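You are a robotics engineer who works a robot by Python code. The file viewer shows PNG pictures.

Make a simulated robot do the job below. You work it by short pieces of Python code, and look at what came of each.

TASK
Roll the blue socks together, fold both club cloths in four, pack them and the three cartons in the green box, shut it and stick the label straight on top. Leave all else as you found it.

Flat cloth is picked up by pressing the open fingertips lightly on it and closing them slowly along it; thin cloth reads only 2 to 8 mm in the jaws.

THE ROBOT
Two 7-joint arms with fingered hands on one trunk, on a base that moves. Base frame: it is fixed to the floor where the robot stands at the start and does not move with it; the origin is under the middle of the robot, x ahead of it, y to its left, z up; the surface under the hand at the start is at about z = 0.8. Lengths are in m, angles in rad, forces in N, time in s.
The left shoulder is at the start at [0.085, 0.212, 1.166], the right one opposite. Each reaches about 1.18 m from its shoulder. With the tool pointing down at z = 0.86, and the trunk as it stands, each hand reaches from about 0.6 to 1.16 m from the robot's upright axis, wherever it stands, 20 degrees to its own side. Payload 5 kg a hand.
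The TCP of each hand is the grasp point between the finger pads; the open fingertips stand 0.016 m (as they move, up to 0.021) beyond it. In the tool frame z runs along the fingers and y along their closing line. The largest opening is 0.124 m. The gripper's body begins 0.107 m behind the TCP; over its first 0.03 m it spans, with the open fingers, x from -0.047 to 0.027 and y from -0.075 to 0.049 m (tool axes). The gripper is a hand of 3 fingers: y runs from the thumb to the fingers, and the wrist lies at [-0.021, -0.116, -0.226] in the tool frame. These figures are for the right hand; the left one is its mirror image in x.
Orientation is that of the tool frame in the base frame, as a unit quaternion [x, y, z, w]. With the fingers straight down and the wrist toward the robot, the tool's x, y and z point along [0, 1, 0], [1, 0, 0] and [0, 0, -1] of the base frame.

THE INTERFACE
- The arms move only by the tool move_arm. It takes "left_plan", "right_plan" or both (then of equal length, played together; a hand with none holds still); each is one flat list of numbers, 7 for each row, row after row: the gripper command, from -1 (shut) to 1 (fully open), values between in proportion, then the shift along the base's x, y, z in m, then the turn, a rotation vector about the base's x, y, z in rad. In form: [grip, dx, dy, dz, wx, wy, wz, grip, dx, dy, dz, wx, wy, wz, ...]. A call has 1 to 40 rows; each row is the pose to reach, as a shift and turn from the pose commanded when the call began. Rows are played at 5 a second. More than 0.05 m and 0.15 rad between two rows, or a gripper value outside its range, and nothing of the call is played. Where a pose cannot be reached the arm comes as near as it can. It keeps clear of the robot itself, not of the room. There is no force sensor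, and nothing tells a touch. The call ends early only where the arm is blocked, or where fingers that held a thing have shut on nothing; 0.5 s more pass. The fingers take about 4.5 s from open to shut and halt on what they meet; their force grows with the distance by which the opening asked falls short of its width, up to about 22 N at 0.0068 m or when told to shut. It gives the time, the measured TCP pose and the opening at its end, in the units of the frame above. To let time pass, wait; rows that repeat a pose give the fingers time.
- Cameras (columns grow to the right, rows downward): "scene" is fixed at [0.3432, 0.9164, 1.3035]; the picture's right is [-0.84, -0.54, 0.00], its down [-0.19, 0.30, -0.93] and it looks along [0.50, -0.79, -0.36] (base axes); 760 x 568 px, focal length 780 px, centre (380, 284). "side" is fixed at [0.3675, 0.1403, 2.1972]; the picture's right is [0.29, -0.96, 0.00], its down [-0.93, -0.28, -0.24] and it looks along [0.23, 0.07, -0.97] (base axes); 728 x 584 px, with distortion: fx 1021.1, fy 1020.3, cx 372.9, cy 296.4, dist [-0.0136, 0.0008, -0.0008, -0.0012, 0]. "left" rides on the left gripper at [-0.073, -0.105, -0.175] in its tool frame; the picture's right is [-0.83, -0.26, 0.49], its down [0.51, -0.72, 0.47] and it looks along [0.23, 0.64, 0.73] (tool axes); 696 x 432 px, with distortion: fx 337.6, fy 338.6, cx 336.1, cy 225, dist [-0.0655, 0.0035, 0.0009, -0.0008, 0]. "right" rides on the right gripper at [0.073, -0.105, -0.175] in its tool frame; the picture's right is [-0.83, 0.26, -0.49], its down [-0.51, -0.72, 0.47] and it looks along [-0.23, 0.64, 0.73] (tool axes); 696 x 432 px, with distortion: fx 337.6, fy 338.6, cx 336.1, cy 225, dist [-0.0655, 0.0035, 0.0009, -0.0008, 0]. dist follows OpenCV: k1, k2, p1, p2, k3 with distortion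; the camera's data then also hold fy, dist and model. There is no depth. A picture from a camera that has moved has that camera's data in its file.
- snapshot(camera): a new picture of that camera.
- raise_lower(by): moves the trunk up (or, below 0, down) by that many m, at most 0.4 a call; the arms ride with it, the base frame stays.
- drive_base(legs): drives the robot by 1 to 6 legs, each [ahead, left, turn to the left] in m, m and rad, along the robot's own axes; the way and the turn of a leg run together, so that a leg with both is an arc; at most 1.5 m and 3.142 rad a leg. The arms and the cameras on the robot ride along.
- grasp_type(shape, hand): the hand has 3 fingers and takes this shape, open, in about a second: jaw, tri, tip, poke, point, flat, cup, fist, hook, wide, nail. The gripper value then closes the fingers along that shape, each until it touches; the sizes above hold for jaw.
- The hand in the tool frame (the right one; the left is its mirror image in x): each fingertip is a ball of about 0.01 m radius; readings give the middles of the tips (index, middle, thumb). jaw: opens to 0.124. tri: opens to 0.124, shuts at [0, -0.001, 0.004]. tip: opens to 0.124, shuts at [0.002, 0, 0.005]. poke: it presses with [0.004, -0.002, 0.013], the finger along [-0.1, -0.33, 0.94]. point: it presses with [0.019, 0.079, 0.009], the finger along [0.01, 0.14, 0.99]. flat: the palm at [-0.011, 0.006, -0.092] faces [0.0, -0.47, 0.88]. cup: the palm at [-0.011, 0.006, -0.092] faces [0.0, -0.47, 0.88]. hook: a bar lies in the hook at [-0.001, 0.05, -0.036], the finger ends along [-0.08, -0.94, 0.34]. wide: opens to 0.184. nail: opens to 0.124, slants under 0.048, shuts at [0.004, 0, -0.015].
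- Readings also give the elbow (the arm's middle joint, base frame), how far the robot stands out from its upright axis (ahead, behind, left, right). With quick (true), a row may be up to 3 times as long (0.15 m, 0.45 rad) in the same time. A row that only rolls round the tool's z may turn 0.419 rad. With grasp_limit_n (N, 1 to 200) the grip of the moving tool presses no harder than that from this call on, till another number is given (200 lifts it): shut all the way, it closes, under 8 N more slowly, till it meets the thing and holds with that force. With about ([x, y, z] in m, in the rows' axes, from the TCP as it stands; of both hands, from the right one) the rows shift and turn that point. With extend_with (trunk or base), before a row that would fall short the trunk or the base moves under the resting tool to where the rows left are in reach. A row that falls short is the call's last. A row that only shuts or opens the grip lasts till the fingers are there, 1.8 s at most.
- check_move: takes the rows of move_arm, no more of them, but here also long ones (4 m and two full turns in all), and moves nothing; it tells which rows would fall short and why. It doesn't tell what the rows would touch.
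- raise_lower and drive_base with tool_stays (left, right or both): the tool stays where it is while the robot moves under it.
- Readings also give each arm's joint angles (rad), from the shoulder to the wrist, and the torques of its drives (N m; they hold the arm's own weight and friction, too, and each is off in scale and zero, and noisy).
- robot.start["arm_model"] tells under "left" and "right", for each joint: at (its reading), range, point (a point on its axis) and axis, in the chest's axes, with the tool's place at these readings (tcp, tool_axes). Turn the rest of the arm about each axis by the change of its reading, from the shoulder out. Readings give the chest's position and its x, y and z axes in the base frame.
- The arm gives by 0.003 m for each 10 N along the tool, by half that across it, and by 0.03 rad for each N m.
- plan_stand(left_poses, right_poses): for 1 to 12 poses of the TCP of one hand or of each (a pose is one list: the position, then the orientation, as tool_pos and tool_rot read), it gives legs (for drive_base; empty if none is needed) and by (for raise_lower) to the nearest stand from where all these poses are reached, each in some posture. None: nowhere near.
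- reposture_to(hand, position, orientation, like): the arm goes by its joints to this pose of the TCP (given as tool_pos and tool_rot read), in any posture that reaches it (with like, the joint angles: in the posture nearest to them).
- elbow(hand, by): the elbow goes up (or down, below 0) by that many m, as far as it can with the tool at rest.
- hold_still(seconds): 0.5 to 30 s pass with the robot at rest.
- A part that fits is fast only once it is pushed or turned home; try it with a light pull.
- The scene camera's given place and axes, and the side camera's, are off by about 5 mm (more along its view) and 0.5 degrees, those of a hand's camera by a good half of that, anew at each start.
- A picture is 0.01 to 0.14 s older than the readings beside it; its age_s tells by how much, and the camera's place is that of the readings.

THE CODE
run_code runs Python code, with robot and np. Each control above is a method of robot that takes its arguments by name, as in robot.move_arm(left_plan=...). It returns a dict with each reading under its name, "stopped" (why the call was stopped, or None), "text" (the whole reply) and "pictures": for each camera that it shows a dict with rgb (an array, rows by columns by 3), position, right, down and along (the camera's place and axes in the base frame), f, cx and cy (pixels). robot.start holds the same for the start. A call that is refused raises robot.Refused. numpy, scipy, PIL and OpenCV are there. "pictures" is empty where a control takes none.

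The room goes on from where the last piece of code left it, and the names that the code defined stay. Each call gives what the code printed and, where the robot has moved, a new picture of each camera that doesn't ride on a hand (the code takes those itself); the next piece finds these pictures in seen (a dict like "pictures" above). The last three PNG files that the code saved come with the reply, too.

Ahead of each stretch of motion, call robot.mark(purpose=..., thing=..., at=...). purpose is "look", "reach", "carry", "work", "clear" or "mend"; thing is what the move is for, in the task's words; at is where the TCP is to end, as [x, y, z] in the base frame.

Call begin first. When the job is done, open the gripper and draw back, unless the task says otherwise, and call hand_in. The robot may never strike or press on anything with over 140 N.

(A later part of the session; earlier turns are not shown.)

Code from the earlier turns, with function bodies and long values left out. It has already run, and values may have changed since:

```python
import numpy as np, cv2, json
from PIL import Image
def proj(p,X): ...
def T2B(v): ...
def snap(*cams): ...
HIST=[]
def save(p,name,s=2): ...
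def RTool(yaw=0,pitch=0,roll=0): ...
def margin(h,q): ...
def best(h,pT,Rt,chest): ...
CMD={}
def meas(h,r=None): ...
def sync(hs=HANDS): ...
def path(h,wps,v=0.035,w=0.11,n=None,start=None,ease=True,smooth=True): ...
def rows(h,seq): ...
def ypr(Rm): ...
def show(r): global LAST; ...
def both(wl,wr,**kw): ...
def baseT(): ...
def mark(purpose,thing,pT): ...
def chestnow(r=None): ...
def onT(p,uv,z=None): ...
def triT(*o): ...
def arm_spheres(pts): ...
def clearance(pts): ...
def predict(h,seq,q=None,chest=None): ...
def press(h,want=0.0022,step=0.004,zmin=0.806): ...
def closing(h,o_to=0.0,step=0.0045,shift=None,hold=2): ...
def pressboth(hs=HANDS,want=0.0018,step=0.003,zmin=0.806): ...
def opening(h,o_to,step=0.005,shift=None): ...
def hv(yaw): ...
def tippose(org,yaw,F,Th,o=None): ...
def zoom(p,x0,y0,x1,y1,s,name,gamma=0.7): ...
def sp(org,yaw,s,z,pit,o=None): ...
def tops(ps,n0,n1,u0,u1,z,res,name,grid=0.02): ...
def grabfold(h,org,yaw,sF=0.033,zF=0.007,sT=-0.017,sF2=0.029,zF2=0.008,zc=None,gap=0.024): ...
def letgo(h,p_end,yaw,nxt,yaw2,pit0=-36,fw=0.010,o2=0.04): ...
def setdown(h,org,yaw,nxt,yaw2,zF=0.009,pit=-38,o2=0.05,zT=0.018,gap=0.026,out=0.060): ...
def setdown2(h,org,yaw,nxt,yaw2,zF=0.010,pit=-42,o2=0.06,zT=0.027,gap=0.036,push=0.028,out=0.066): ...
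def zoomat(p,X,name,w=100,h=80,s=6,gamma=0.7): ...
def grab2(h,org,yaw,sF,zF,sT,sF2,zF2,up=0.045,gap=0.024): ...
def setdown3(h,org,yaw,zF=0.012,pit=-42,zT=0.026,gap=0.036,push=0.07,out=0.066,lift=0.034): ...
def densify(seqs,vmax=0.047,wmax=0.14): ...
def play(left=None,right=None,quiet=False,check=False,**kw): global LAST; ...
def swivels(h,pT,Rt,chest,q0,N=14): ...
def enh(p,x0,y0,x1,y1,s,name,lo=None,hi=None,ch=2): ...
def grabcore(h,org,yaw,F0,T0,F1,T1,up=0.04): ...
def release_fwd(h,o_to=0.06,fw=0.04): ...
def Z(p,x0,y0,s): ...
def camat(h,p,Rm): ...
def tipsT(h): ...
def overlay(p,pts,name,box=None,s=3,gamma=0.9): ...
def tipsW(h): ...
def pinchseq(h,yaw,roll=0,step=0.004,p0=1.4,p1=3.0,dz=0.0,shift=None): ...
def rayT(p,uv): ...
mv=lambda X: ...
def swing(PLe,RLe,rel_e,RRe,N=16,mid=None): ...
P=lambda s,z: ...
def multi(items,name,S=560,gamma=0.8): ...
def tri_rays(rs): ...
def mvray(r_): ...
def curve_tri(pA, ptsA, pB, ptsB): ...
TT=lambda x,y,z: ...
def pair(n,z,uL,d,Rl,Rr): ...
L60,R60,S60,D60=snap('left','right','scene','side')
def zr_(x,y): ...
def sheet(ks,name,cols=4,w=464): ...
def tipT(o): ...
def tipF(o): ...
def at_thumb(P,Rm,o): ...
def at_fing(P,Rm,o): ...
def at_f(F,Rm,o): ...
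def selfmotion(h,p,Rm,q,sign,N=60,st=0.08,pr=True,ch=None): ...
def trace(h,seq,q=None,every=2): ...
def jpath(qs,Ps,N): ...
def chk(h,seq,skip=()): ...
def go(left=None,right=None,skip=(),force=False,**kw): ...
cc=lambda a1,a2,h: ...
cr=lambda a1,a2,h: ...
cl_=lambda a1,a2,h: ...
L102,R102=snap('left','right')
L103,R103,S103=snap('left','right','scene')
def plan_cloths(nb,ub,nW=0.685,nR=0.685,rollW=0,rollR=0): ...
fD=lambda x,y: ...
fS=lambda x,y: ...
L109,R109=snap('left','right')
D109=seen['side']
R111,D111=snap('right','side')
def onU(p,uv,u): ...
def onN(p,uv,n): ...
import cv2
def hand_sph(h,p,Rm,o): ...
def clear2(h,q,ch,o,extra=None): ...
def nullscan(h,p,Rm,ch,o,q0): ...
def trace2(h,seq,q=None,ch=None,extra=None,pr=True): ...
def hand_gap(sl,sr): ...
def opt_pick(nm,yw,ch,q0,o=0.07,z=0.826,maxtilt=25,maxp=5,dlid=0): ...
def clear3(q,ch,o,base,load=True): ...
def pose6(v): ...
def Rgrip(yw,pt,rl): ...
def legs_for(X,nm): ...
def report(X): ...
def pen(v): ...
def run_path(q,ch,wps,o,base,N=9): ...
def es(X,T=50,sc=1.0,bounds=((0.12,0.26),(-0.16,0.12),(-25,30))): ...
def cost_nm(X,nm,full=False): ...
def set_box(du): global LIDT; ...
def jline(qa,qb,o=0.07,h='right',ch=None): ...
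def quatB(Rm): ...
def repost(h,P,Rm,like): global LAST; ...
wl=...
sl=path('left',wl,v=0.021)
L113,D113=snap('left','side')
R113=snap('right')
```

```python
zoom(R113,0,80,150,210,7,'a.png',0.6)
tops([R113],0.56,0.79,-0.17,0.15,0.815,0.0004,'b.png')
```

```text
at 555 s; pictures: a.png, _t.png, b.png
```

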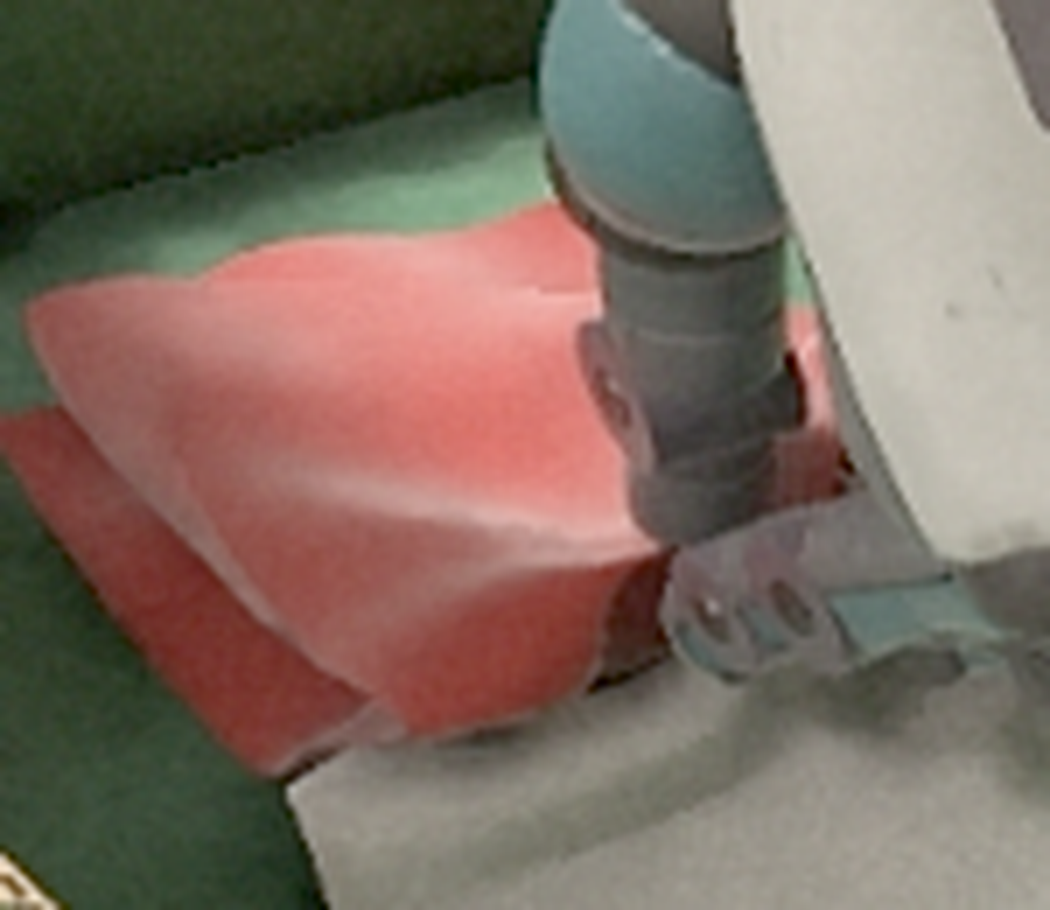

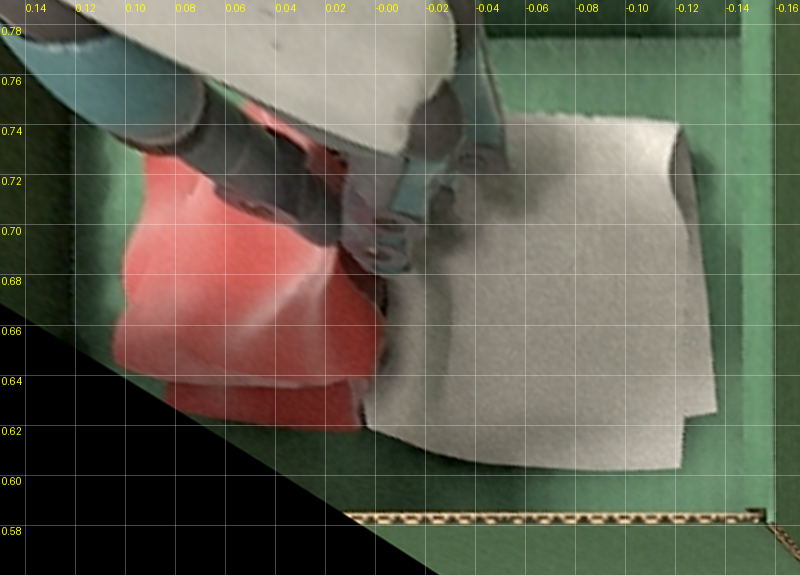

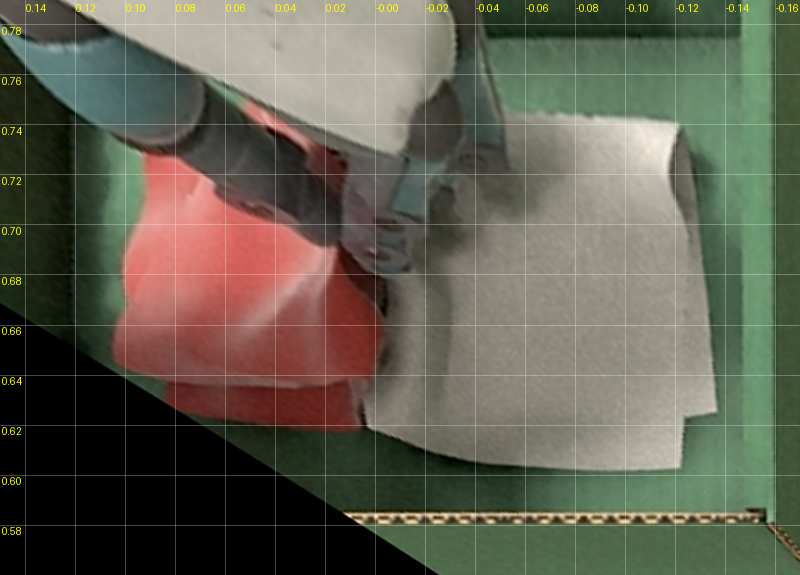

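```python
mark('clear','red club cloth',[0.675,-0.03,0.90])
p,Rm,o=CMD['left'];TP=p+Rm@tipT(0.003)
seq=[at_thumb(TP+[0,du_,dz_],RTool(-90,pt,2),o_) for pt,o_,du_,dz_ in [(-20,0.012,-0.003,-0.002),(-18,0.018,-0.005,-0.003),(-16,0.025,-0.006,-0.003),(-14,0.032,-0.006,-0.001),(-12,0.040,-0.006,0.003)]]
e=seq[-1];seq+=path('left',[(e[0]+[0,0,0.05],RTool(-90,-6,2),0.046)],start=e,v=0.018)
_=trace2('left',seq)
r=go(left=seq)
L114,R114,D114=snap('left','right','side')
save(L114,'a.png',1.6);zoom(R114,0,80,220,300,4.5,'b.png',0.6)
```

```text
left q [ 1.28  0.13 -1.41  1.16  1.44 -1.03 -0.66] elbow [0.43 0.39 1.18] err 0.0003 margin 0.43 q6max -1.03 {'lid': 0.018, 'bR': 0.038}
  left q [ 1.28  0.13 -1.41  1.16  1.44 -1.03 -0.66] elbow [0.43 0.39 1.18] err 0.0003 margin 0.43 q6max -1.03 {'lid': 0.019, 'flap': 0.019}
stopped: None clock 556.9
left [ 0.6746 -0.0514  0.8971] ypr [-90.   -6.    1.9] err mm [-0.5  0.6  0. ] open 0.0438 elbow [0.428 0.395 1.183] 
   q [1.283, 0.131, -1.408, 1.157, 1.44, -1.028, -0.66] tq [45.31, -1.32, 9.0, 4.64, 0.78, 1.46, -0.15]
right [ 0.6202 -0.2795  1.0192] ypr [15.2  5.  -0.1] err mm [-0.1 -0.1 -0.7] open 0.0681 elbow [ 0.093 -0.401  1.061] 
   q [0.354, 0.808, 0.03, 1.892, 0.915, -1.292, -0.031] tq [23.95, 27.15, 11.26, 13.48, 0.06, 0.93, -0.65]
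at 557 s; pictures: scene, side, a.png, b.png
```

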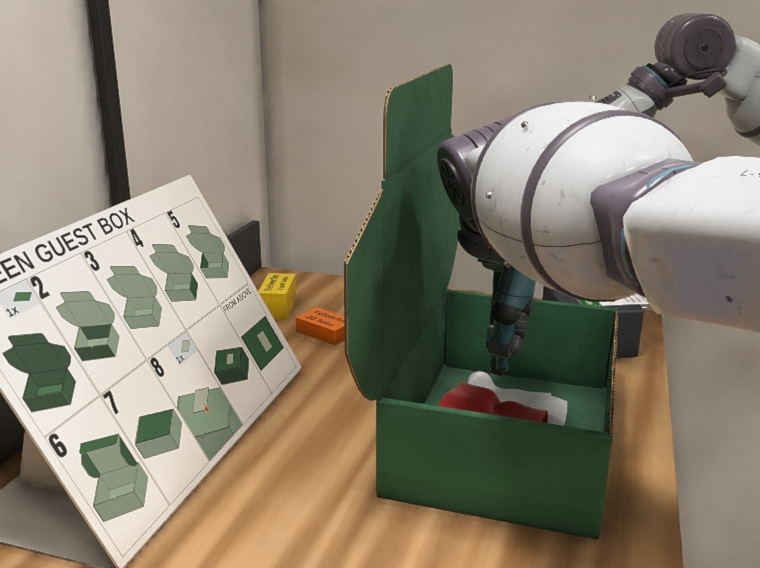

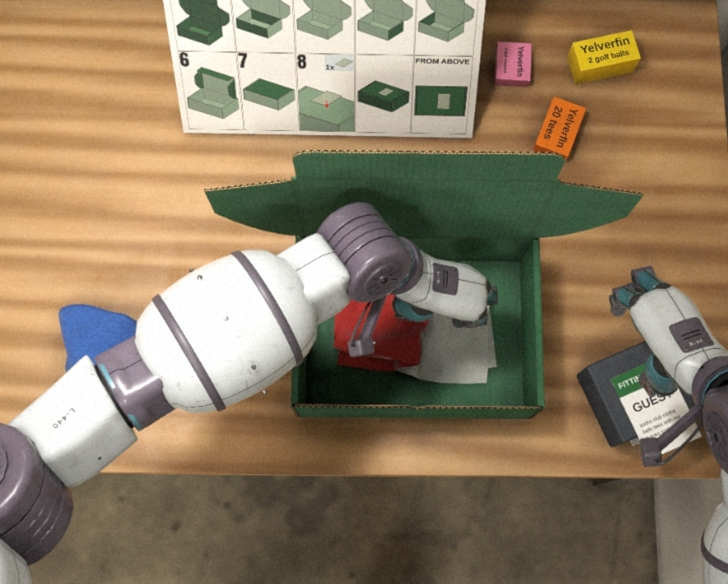

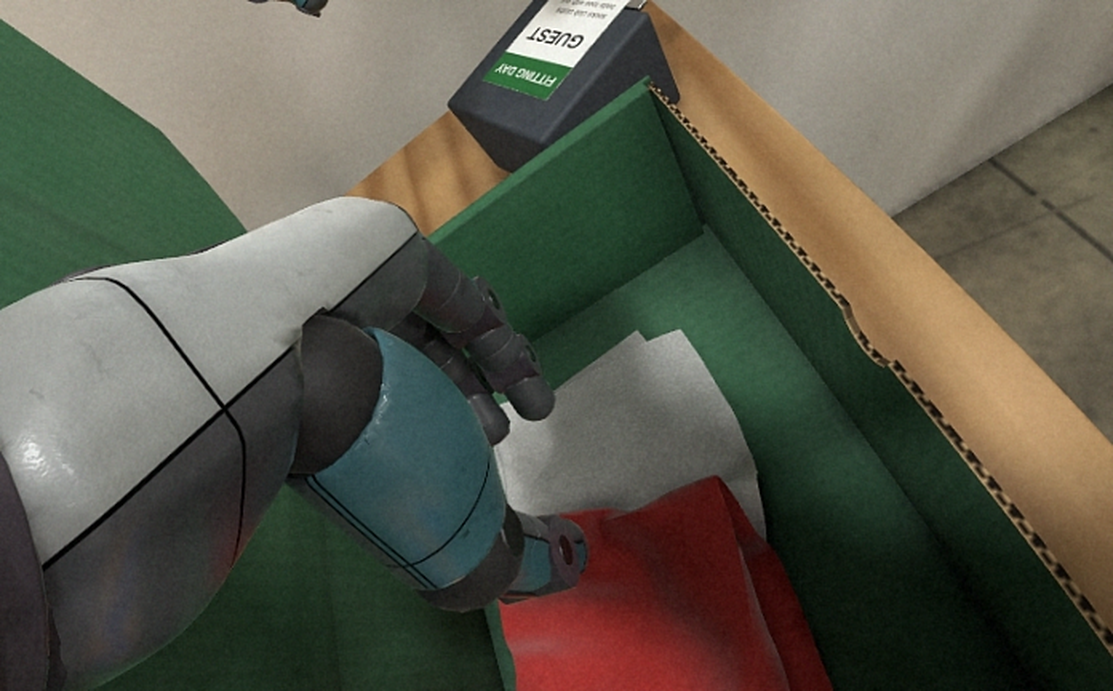

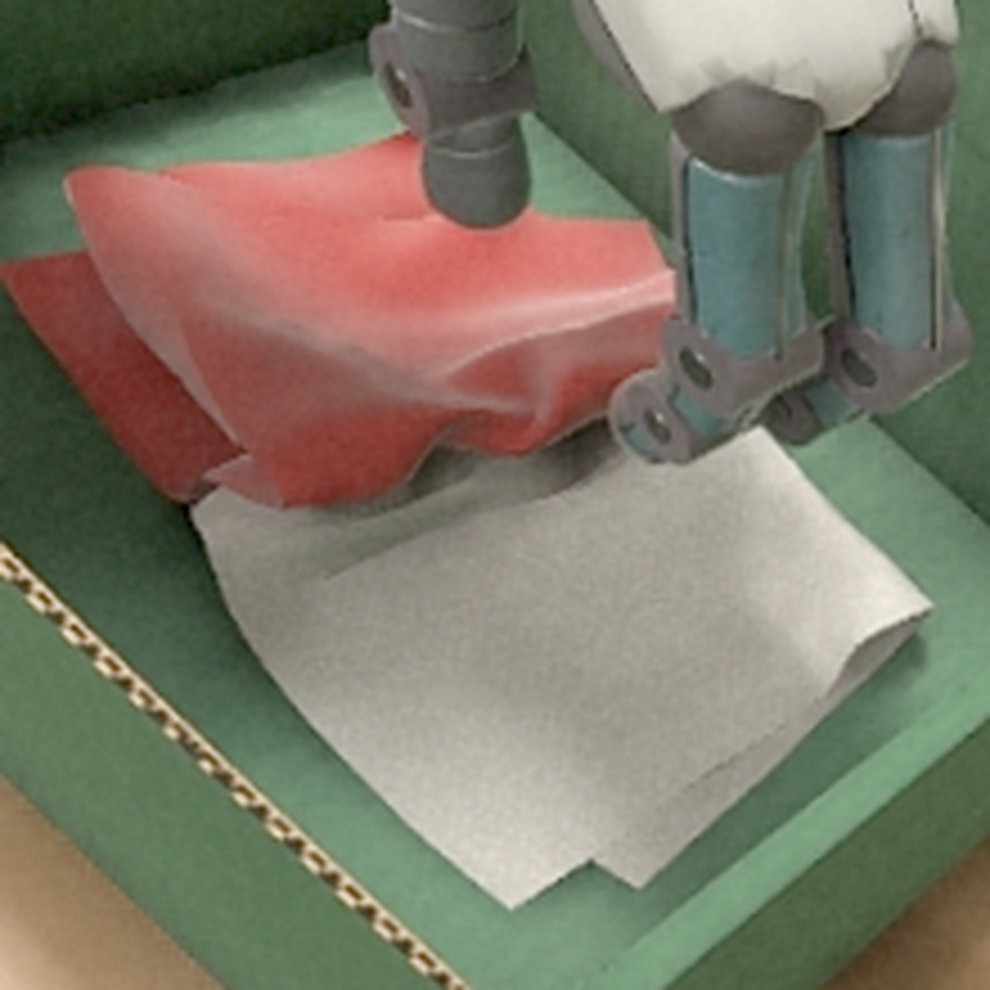

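```python
zoom(D114,310,270,450,390,8,'a.png',0.6)
zoom(L114,290,270,540,432,4.5,'b.png',0.5)
zoom(seen['scene'],430,350,590,440,7,'c.png',0.6)
```

```text
at 557 s; pictures: a.png, b.png, c.png
```

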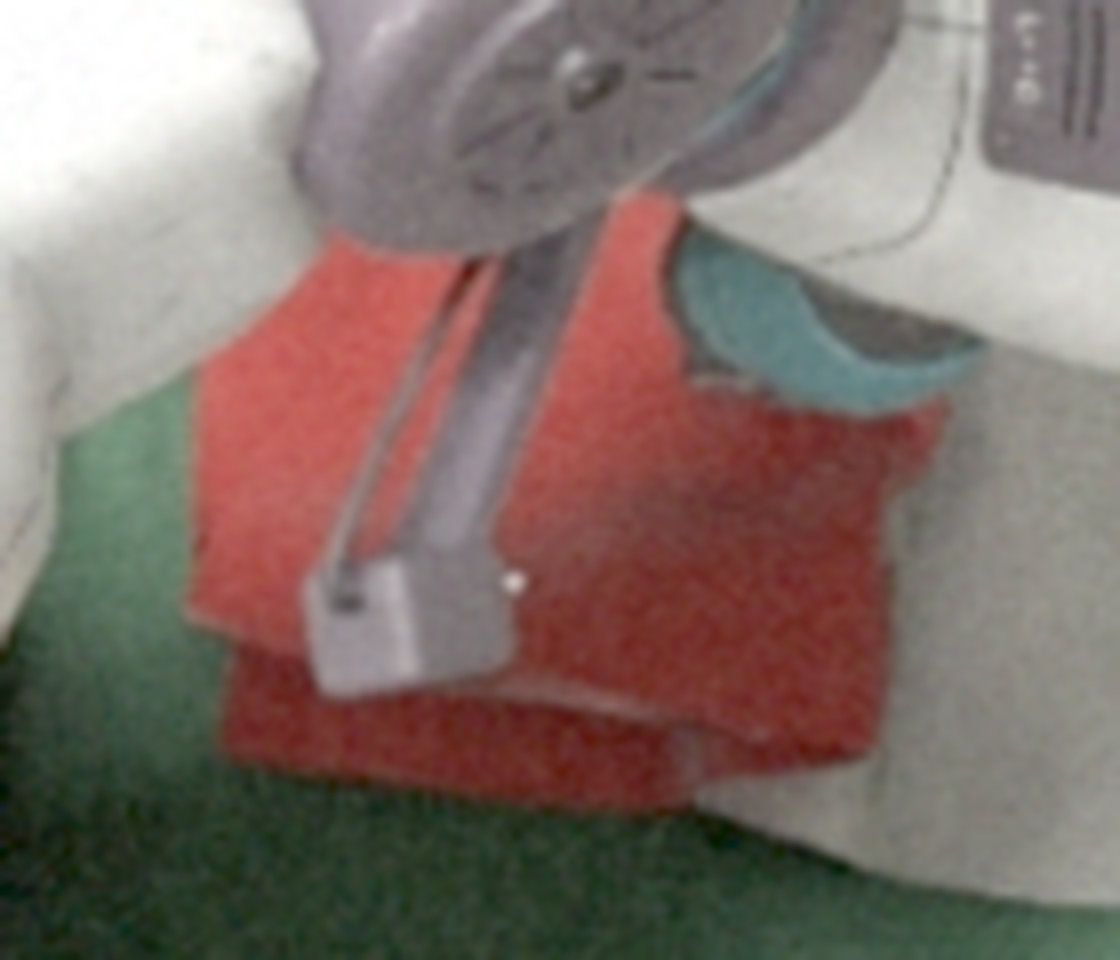

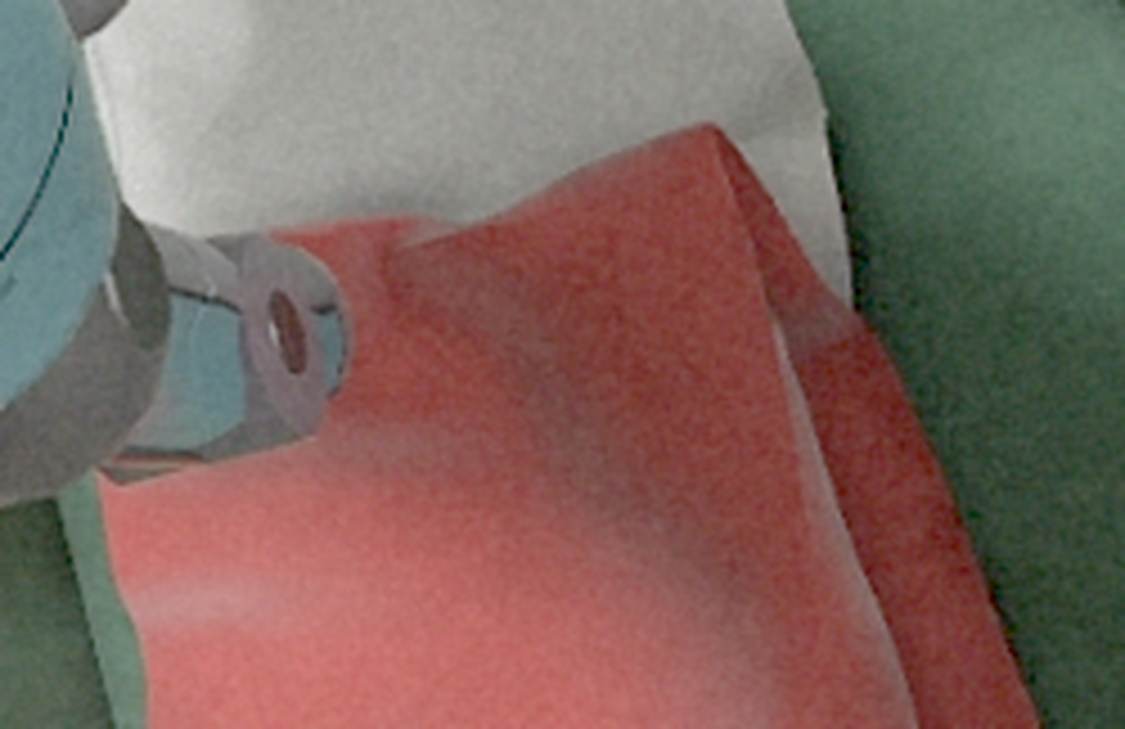

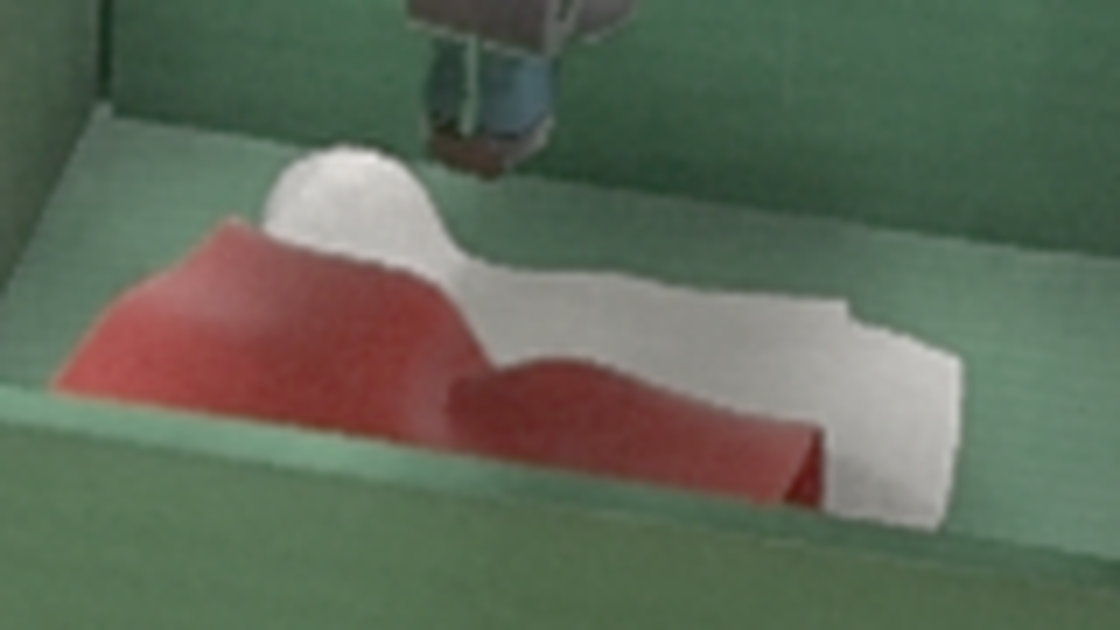

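```python
D60_=D60
multi([(L109,(410,300,560,432)),(R111,(350,0,470,80)),(L102,(300,0,385,70))],'a.png',600,0.55)
S=[p for c,k,p in HIST if k=='scene']
tops([D109,D60],0.56,0.75,0.33,0.55,0.83,0.0004,'b.png')
zoom(S60,380,400,700,568,3.5,'c.png',0.6)
```

```text
at 557 s; pictures: _t.png, b.png, c.png
```

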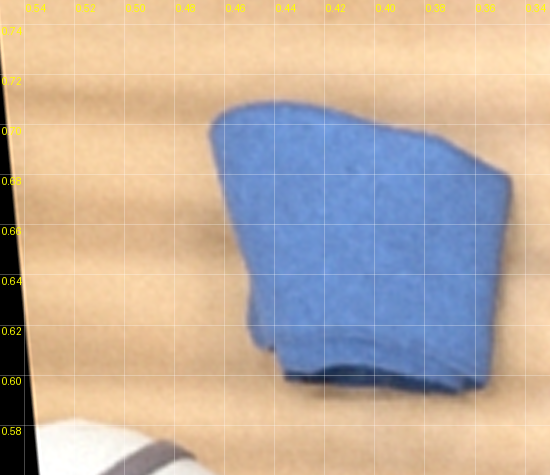

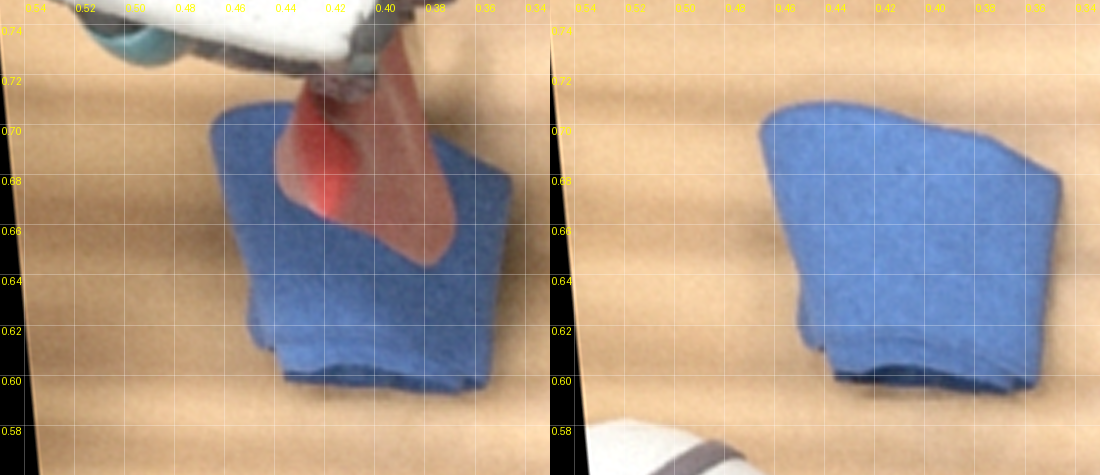

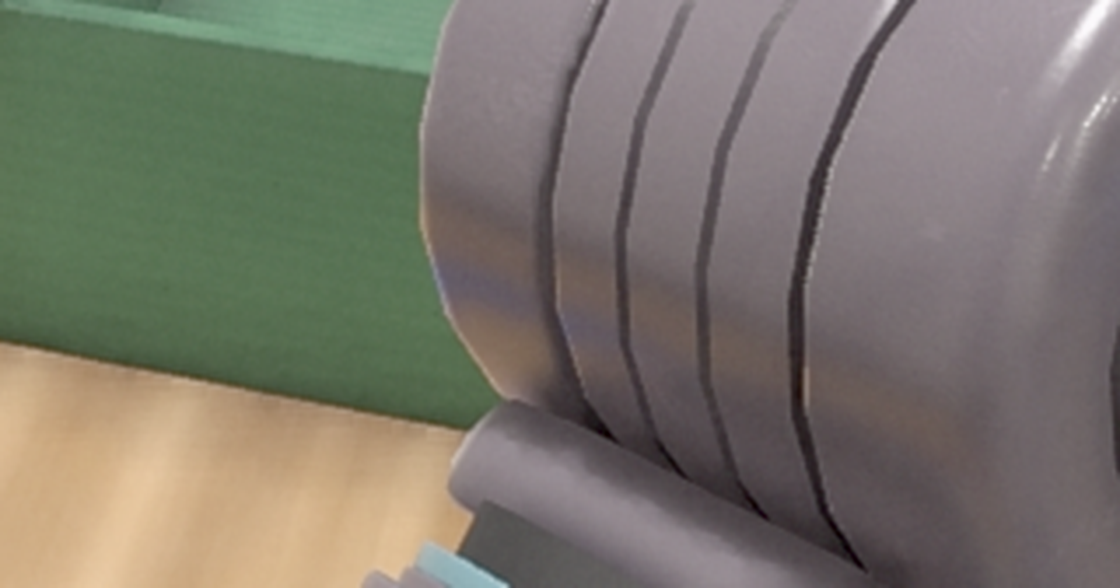

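```python
multi([(L109,(410,300,560,432)),(R109,(255,110,355,200))],'a.png',700,0.55)
multi([(R111,(350,0,470,80)),(L102,(300,0,385,70)),(L103,(230,10,310,90))],'b.png',550,0.55)
# earlier close views of the finished roll
cands=[(i,round(c,1),k) for i,(c,k,p) in enumerate(HIST) if k in('left','right')]
good=[]
for i,c,k in cands:
    p=HIST[i][2];X_=T2B([0.65,0.41,0.83]);d=X_-np.array(p['position']);
    if d@np.array(p['along'])>0.05:
        uv=proj(p,X_)
        if 30<uv[0]<666 and 30<uv[1]<400: good.append((i,c,k,np.round(uv).tolist(),round(float(np.linalg.norm(d)),2)))
print([g for g in good if g[1]>150][:70])
```

```text
[(67, 152.6, 'right', [336.0, 387.0], 0.18), (70, 160.0, 'left', [434.0, 93.0], 0.57), (71, 164.0, 'left', [434.0, 93.0], 0.57), (72, 164.0, 'right', [263.0, 370.0], 0.29), (73, 166.4, 'left', [434.0, 93.0], 0.57), (74, 166.4, 'right', [269.0, 378.0], 0.28), (75, 173.0, 'left', [434.0, 93.0], 0.57), (77, 178.1, 'left', [434.0, 93.0], 0.57), (78, 178.1, 'right', [336.0, 366.0], 0.17), (79, 181.1, 'left', [434.0, 93.0], 0.57), (80, 181.1, 'right', [249.0, 398.0], 0.31), (81, 185.6, 'left', [434.0, 93.0], 0.57), (82, 185.6, 'right', [328.0, 286.0], 0.25), (83, 193.1, 'left', [434.0, 93.0], 0.57), (84, 193.1, 'right', [275.0, 371.0], 0.28), (85, 193.1, 'left', [434.0, 93.0], 0.57), (86, 193.1, 'right', [275.0, 371.0], 0.28), (90, 198.5, 'right', [605.0, 369.0], 0.31), (91, 200.6, 'right', [605.0, 368.0], 0.31), (93, 202.5, 'right', [605.0, 369.0], 0.31), (95, 204.3, 'right', [605.0, 369.0], 0.31), (97, 207.6, 'right', [606.0, 368.0], 0.31), (99, 210.1, 'right', [606.0, 369.0], 0.31), (100, 212.6, 'left', [496.0, 89.0], 0.62), (101, 212.6, 'right', [606.0, 369.0], 0.31), (102, 214.8, 'left', [569.0, 151.0], 0.68), (103, 214.8, 'right', [606.0, 369.0],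 0.31), (104, 214.8, 'left', [570.0, 150.0], 0.68), (105, 214.8, 'right', [606.0, 369.0], 0.31), (106, 220.8, 'left', [389.0, 219.0], 0.76), (109, 220.8, 'left', [389.0, 218.0], 0.76), (111, 224.0, 'left', [389.0, 218.0], 0.76), (113, 228.5, 'left', [389.0, 218.0], 0.76), (115, 233.3, 'left', [480.0, 149.0], 0.64), (117, 233.3, 'left', [480.0, 149.0], 0.64), (120, 243.2, 'right', [531.0, 355.0], 0.42), (122, 246.5, 'right', [534.0, 342.0], 0.42), (126, 251.1, 'left', [252.0, 88.0], 0.51), (127, 251.1, 'right', [464.0, 353.0], 0.35), (128, 255.9, 'left', [246.0, 80.0], 0.51), (129, 255.9, 'right', [463.0, 353.0], 0.35), (130, 258.6, 'left', [310.0, 166.0], 0.53), (131, 258.6, 'right', [463.0, 353.0], 0.35), (132, 258.6, 'left', [310.0, 167.0], 0.53), (133, 258.6, 'right', [463.0, 353.0], 0.35), (134, 262.1, 'left', [314.0, 171.0], 0.53), (135, 262.1, 'right', [463.0, 353.0], 0.35), (136, 262.1, 'left', [314.0, 171.0], 0.53), (137, 262.1, 'right', [463.0, 353.0], 0.35), (138, 267.6, 'left', [204.0, 116.0], 0.31), (139, 267.6, 'right', [439.0, 324.0], 0.4), (140, 270.7, 'left', [388.0, 112.0], 0.45), (141, 270.7, 'right', [439.0, 324.0], 0.4), (148, 282.8, 'left', [423.0, 98.0], 0.66), (150, 286.4, 'left', [447.0, 175.0], 0.79), (152, 286.4, 'left', [446.0, 175.0], 0.79), (183, 348.6, 'left', [347.0, 30.0], 0.65), (185, 350.7, 'left', [347.0, 30.0], 0.65), (187, 353.0, 'left', [347.0, 30.0], 0.65), (191, 357.2, 'left', [346.0, 30.0], 0.65), (193, 359.8, 'left', [347.0, 30.0], 0.65), (201, 372.3, 'left', [342.0, 66.0], 0.69), (202, 372.3, 'left', [342.0, 66.0], 0.69), (220, 396.6, 'left', [345.0, 71.0], 0.67), (222, 399.1, 'left', [344.0, 71.0], 0.67), (224, 400.7, 'left', [344.0, 71.0], 0.67), (226, 402.4, 'left', [345.0, 71.0], 0.67), (238, 422.8, 'left', [654.0, 40.0], 0.4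), (246, 436.8, 'left', [344.0, 161.0], 0.52), (248, 439.6, 'left', [330.0, 163.0], 0.44)]
at 557 s; pictures: a.png, b.png
```

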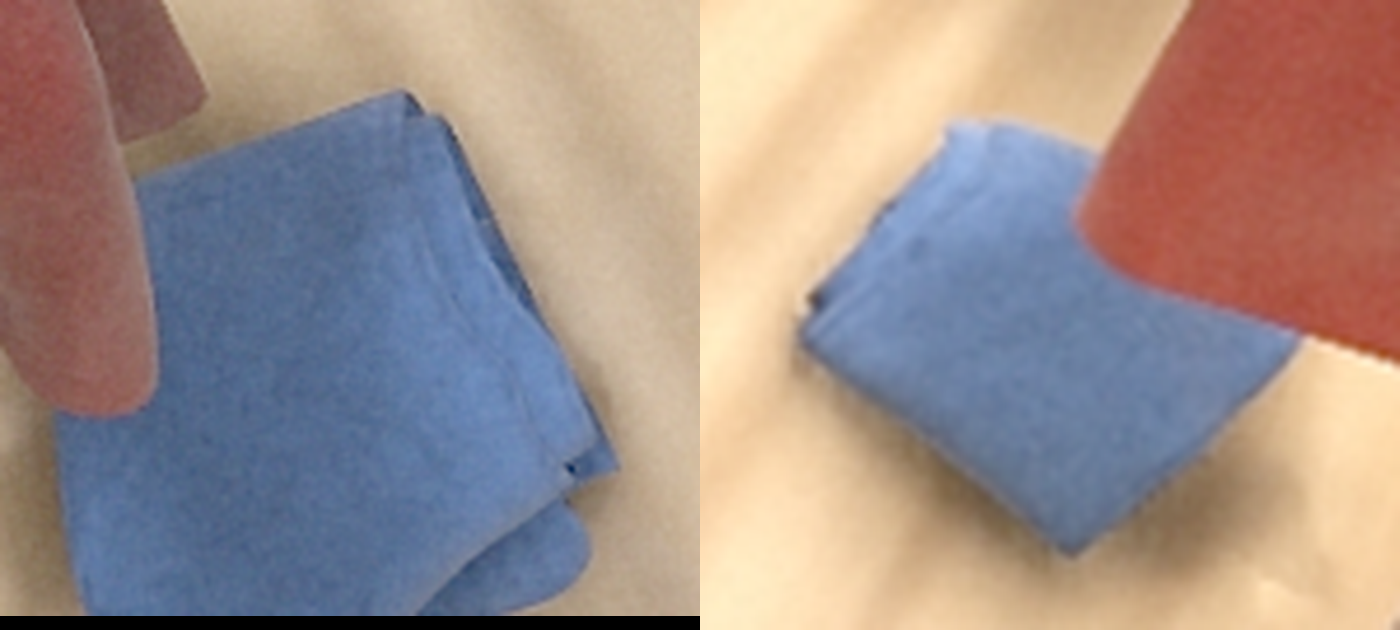

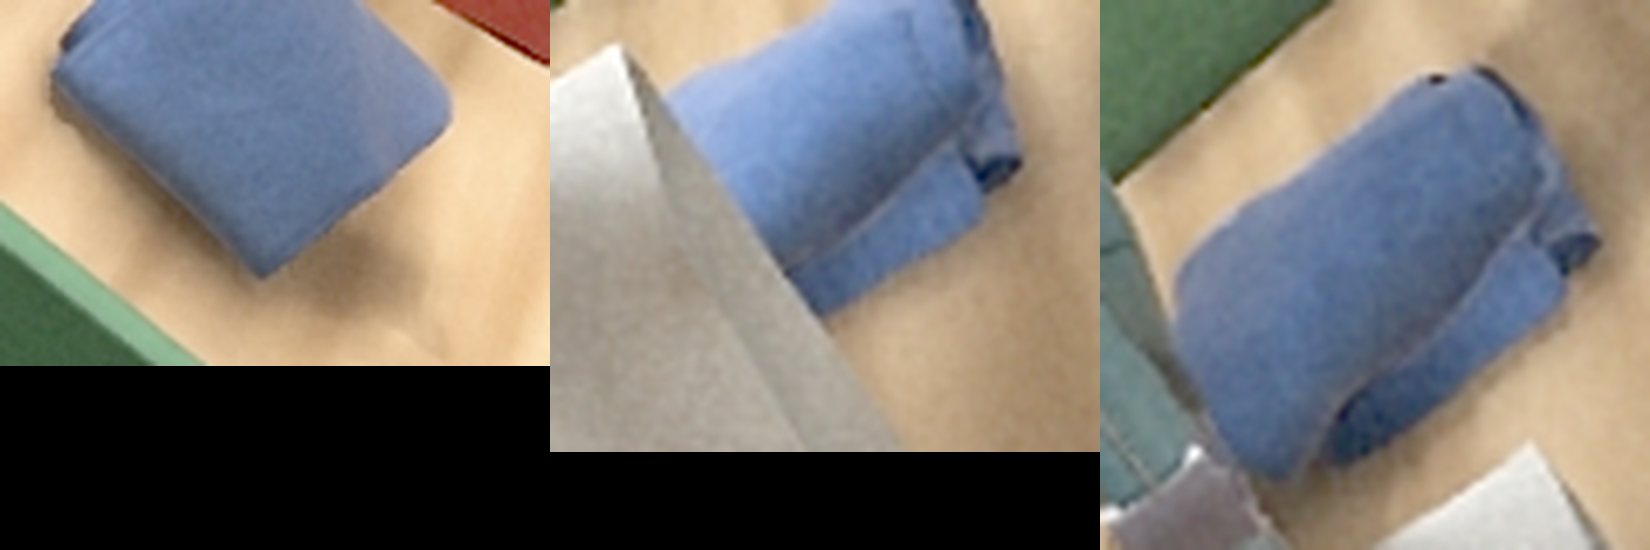

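```python
mark('reach','blue socks',[0.645,0.405,0.82])
wl=[([0.672,-0.02,0.955],RTool(-90,-2,2),0.06),([0.66,0.10,0.985],RTool(-90,0,1),0.10),([0.65,0.30,0.97],RTool(-89,0,0),0.124),([0.645,0.405,0.895],RTool(-88,0,0),0.124)]
sl=path('left',wl,v=0.034);_=trace2('left',sl);print(len(sl))
r=go(left=sl)
L115,R115,D115=snap('left','right','side')
save(L115,'a.png',1.6);zoom(D115,290,240,550,420,4.5,'b.png',0.65);zoom(R115,0,80,220,300,4.5,'c.png',0.6)
```

```text
left q [ 1.1   0.88 -1.19  1.45  1.81 -1.12 -1.19] elbow [0.27 0.71 1.2 ] err 0.0 margin 0.56 q6max -1.03 {'lid': 0.018, 'bR': 0.055, 'bL': 0.048}
19
  left q [ 1.1   0.88 -1.19  1.45  1.81 -1.12 -1.19] elbow [0.27 0.71 1.2 ] err 0.0 margin 0.56 q6max -1.03 {'lid': 0.02, 'flap': 0.019}
stopped: None clock 561.3
left [0.6454 0.4062 0.895 ] ypr [-88.4   0.2  -0.1] err mm [0.4 1.2 0. ] open 0.1167 elbow [0.27  0.714 1.195] 
   q [1.098, 0.874, -1.183, 1.449, 1.81, -1.129, -1.194] tq [36.41, 9.81, 9.4, 3.84, 1.4, 0.86, -0.06]
right [ 0.6205 -0.2797  1.02  ] ypr [15.2  5.1 -0. ] err mm [ 0.1 -0.2  0.1] open 0.0681 elbow [ 0.093 -0.402  1.061] 
   q [0.356, 0.808, 0.03, 1.894, 0.915, -1.292, -0.031] tq [23.07, 27.21, 10.1, 13.2, -0.05, 0.9, -0.7]
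at 562 s; pictures: scene, side, a.png, b.png, c.png
```

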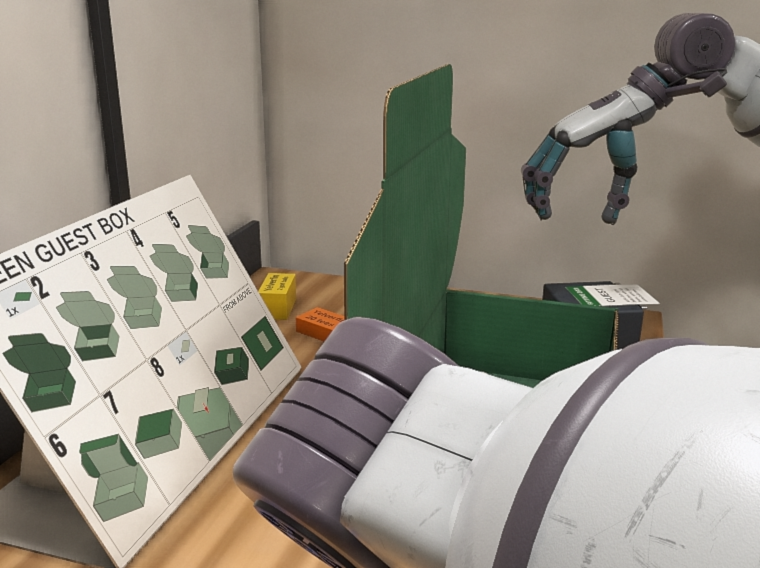

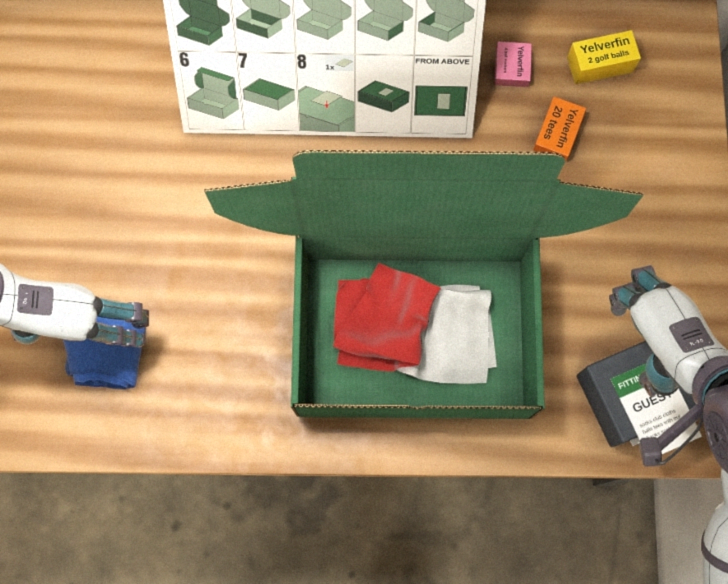

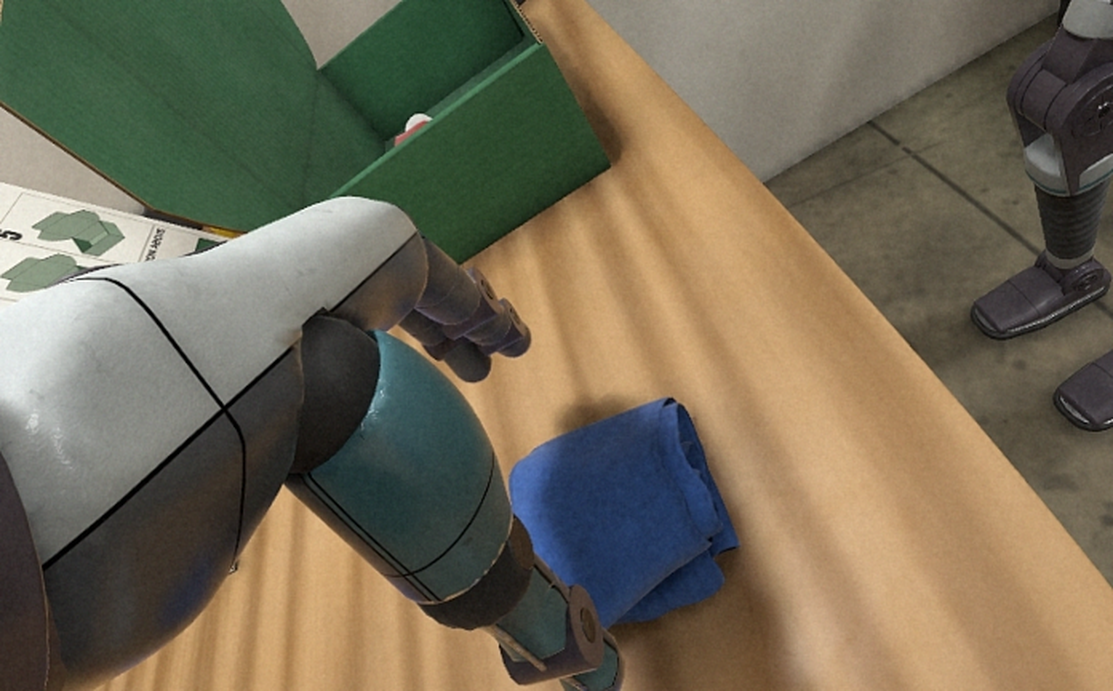

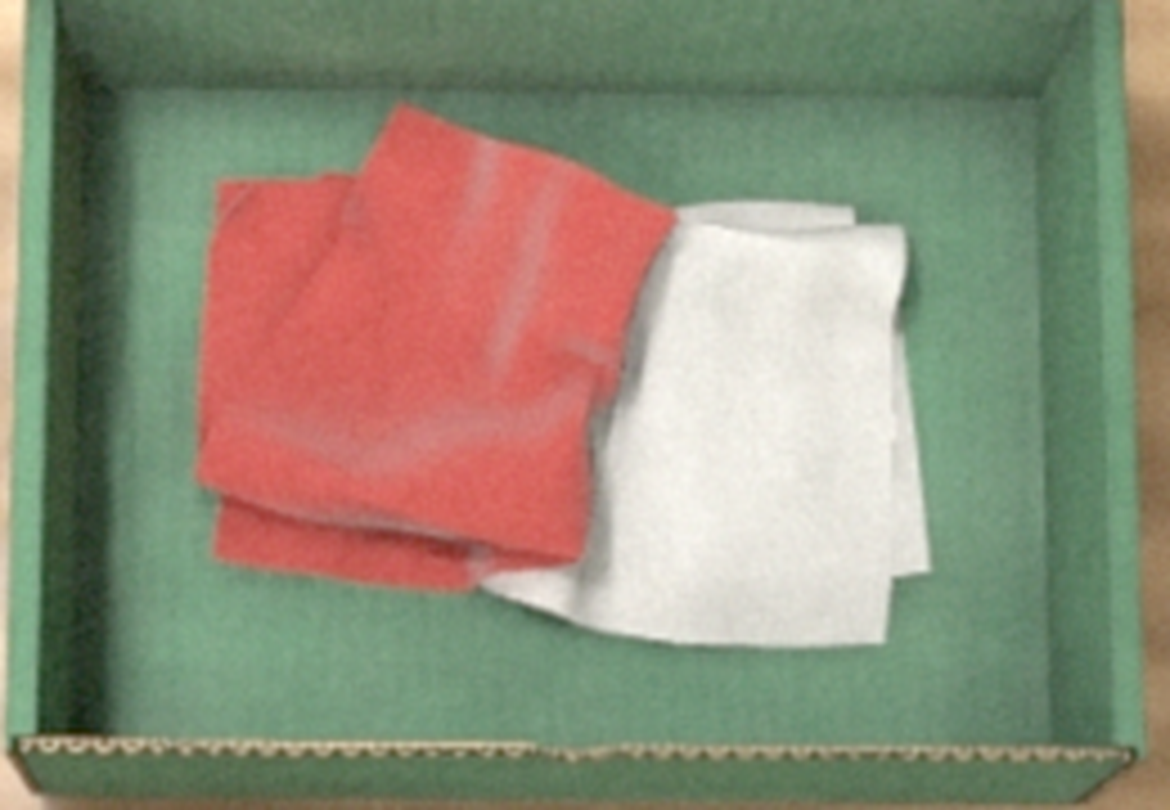

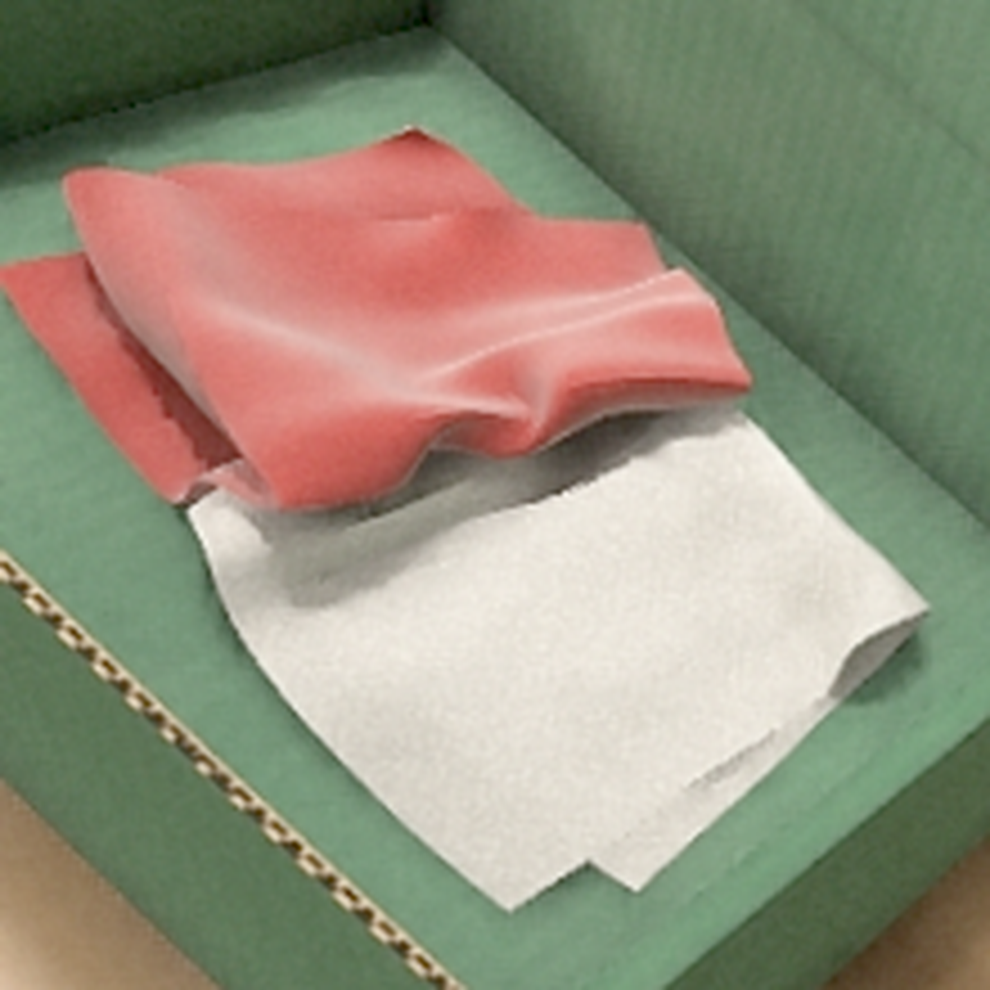

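```python
def avg(cam,n=8):
    ps=[robot.snapshot(camera=cam)['pictures'][cam] for _ in range(n)]
    q=dict(ps[0]);q['rgb']=np.mean([p['rgb'].astype(float) for p in ps],0);return q
def enh(p,box,s,name,chan=None,sig=12,amt=3.0):
    x0,y0,x1,y1=box;g=np.asarray(p['rgb'],float)[y0:y1,x0:x1]
    g=cv2.resize(g,None,fx=s,fy=s,interpolation=cv2.INTER_LANCZOS4)
    if chan is not None: g=np.repeat(g[...,chan:chan+1],3,2)
    b=cv2.GaussianBlur(g,(0,0),sig*s/4);g=g+amt*(g-b)
    Image.fromarray(np.clip(g,0,255).astype('u1')).save(name)
Da=avg('side');Ra=avg('right')
enh(Da,(322,255,450,380),8,'a.png',0,amt=2.5);enh(Ra,(0,95,180,205),6,'b.png',0,amt=2.5)
print(robot.snapshot(camera='side')['text'][:100])
```

```text
taken
at 570 s; pictures: a.png, b.png
```

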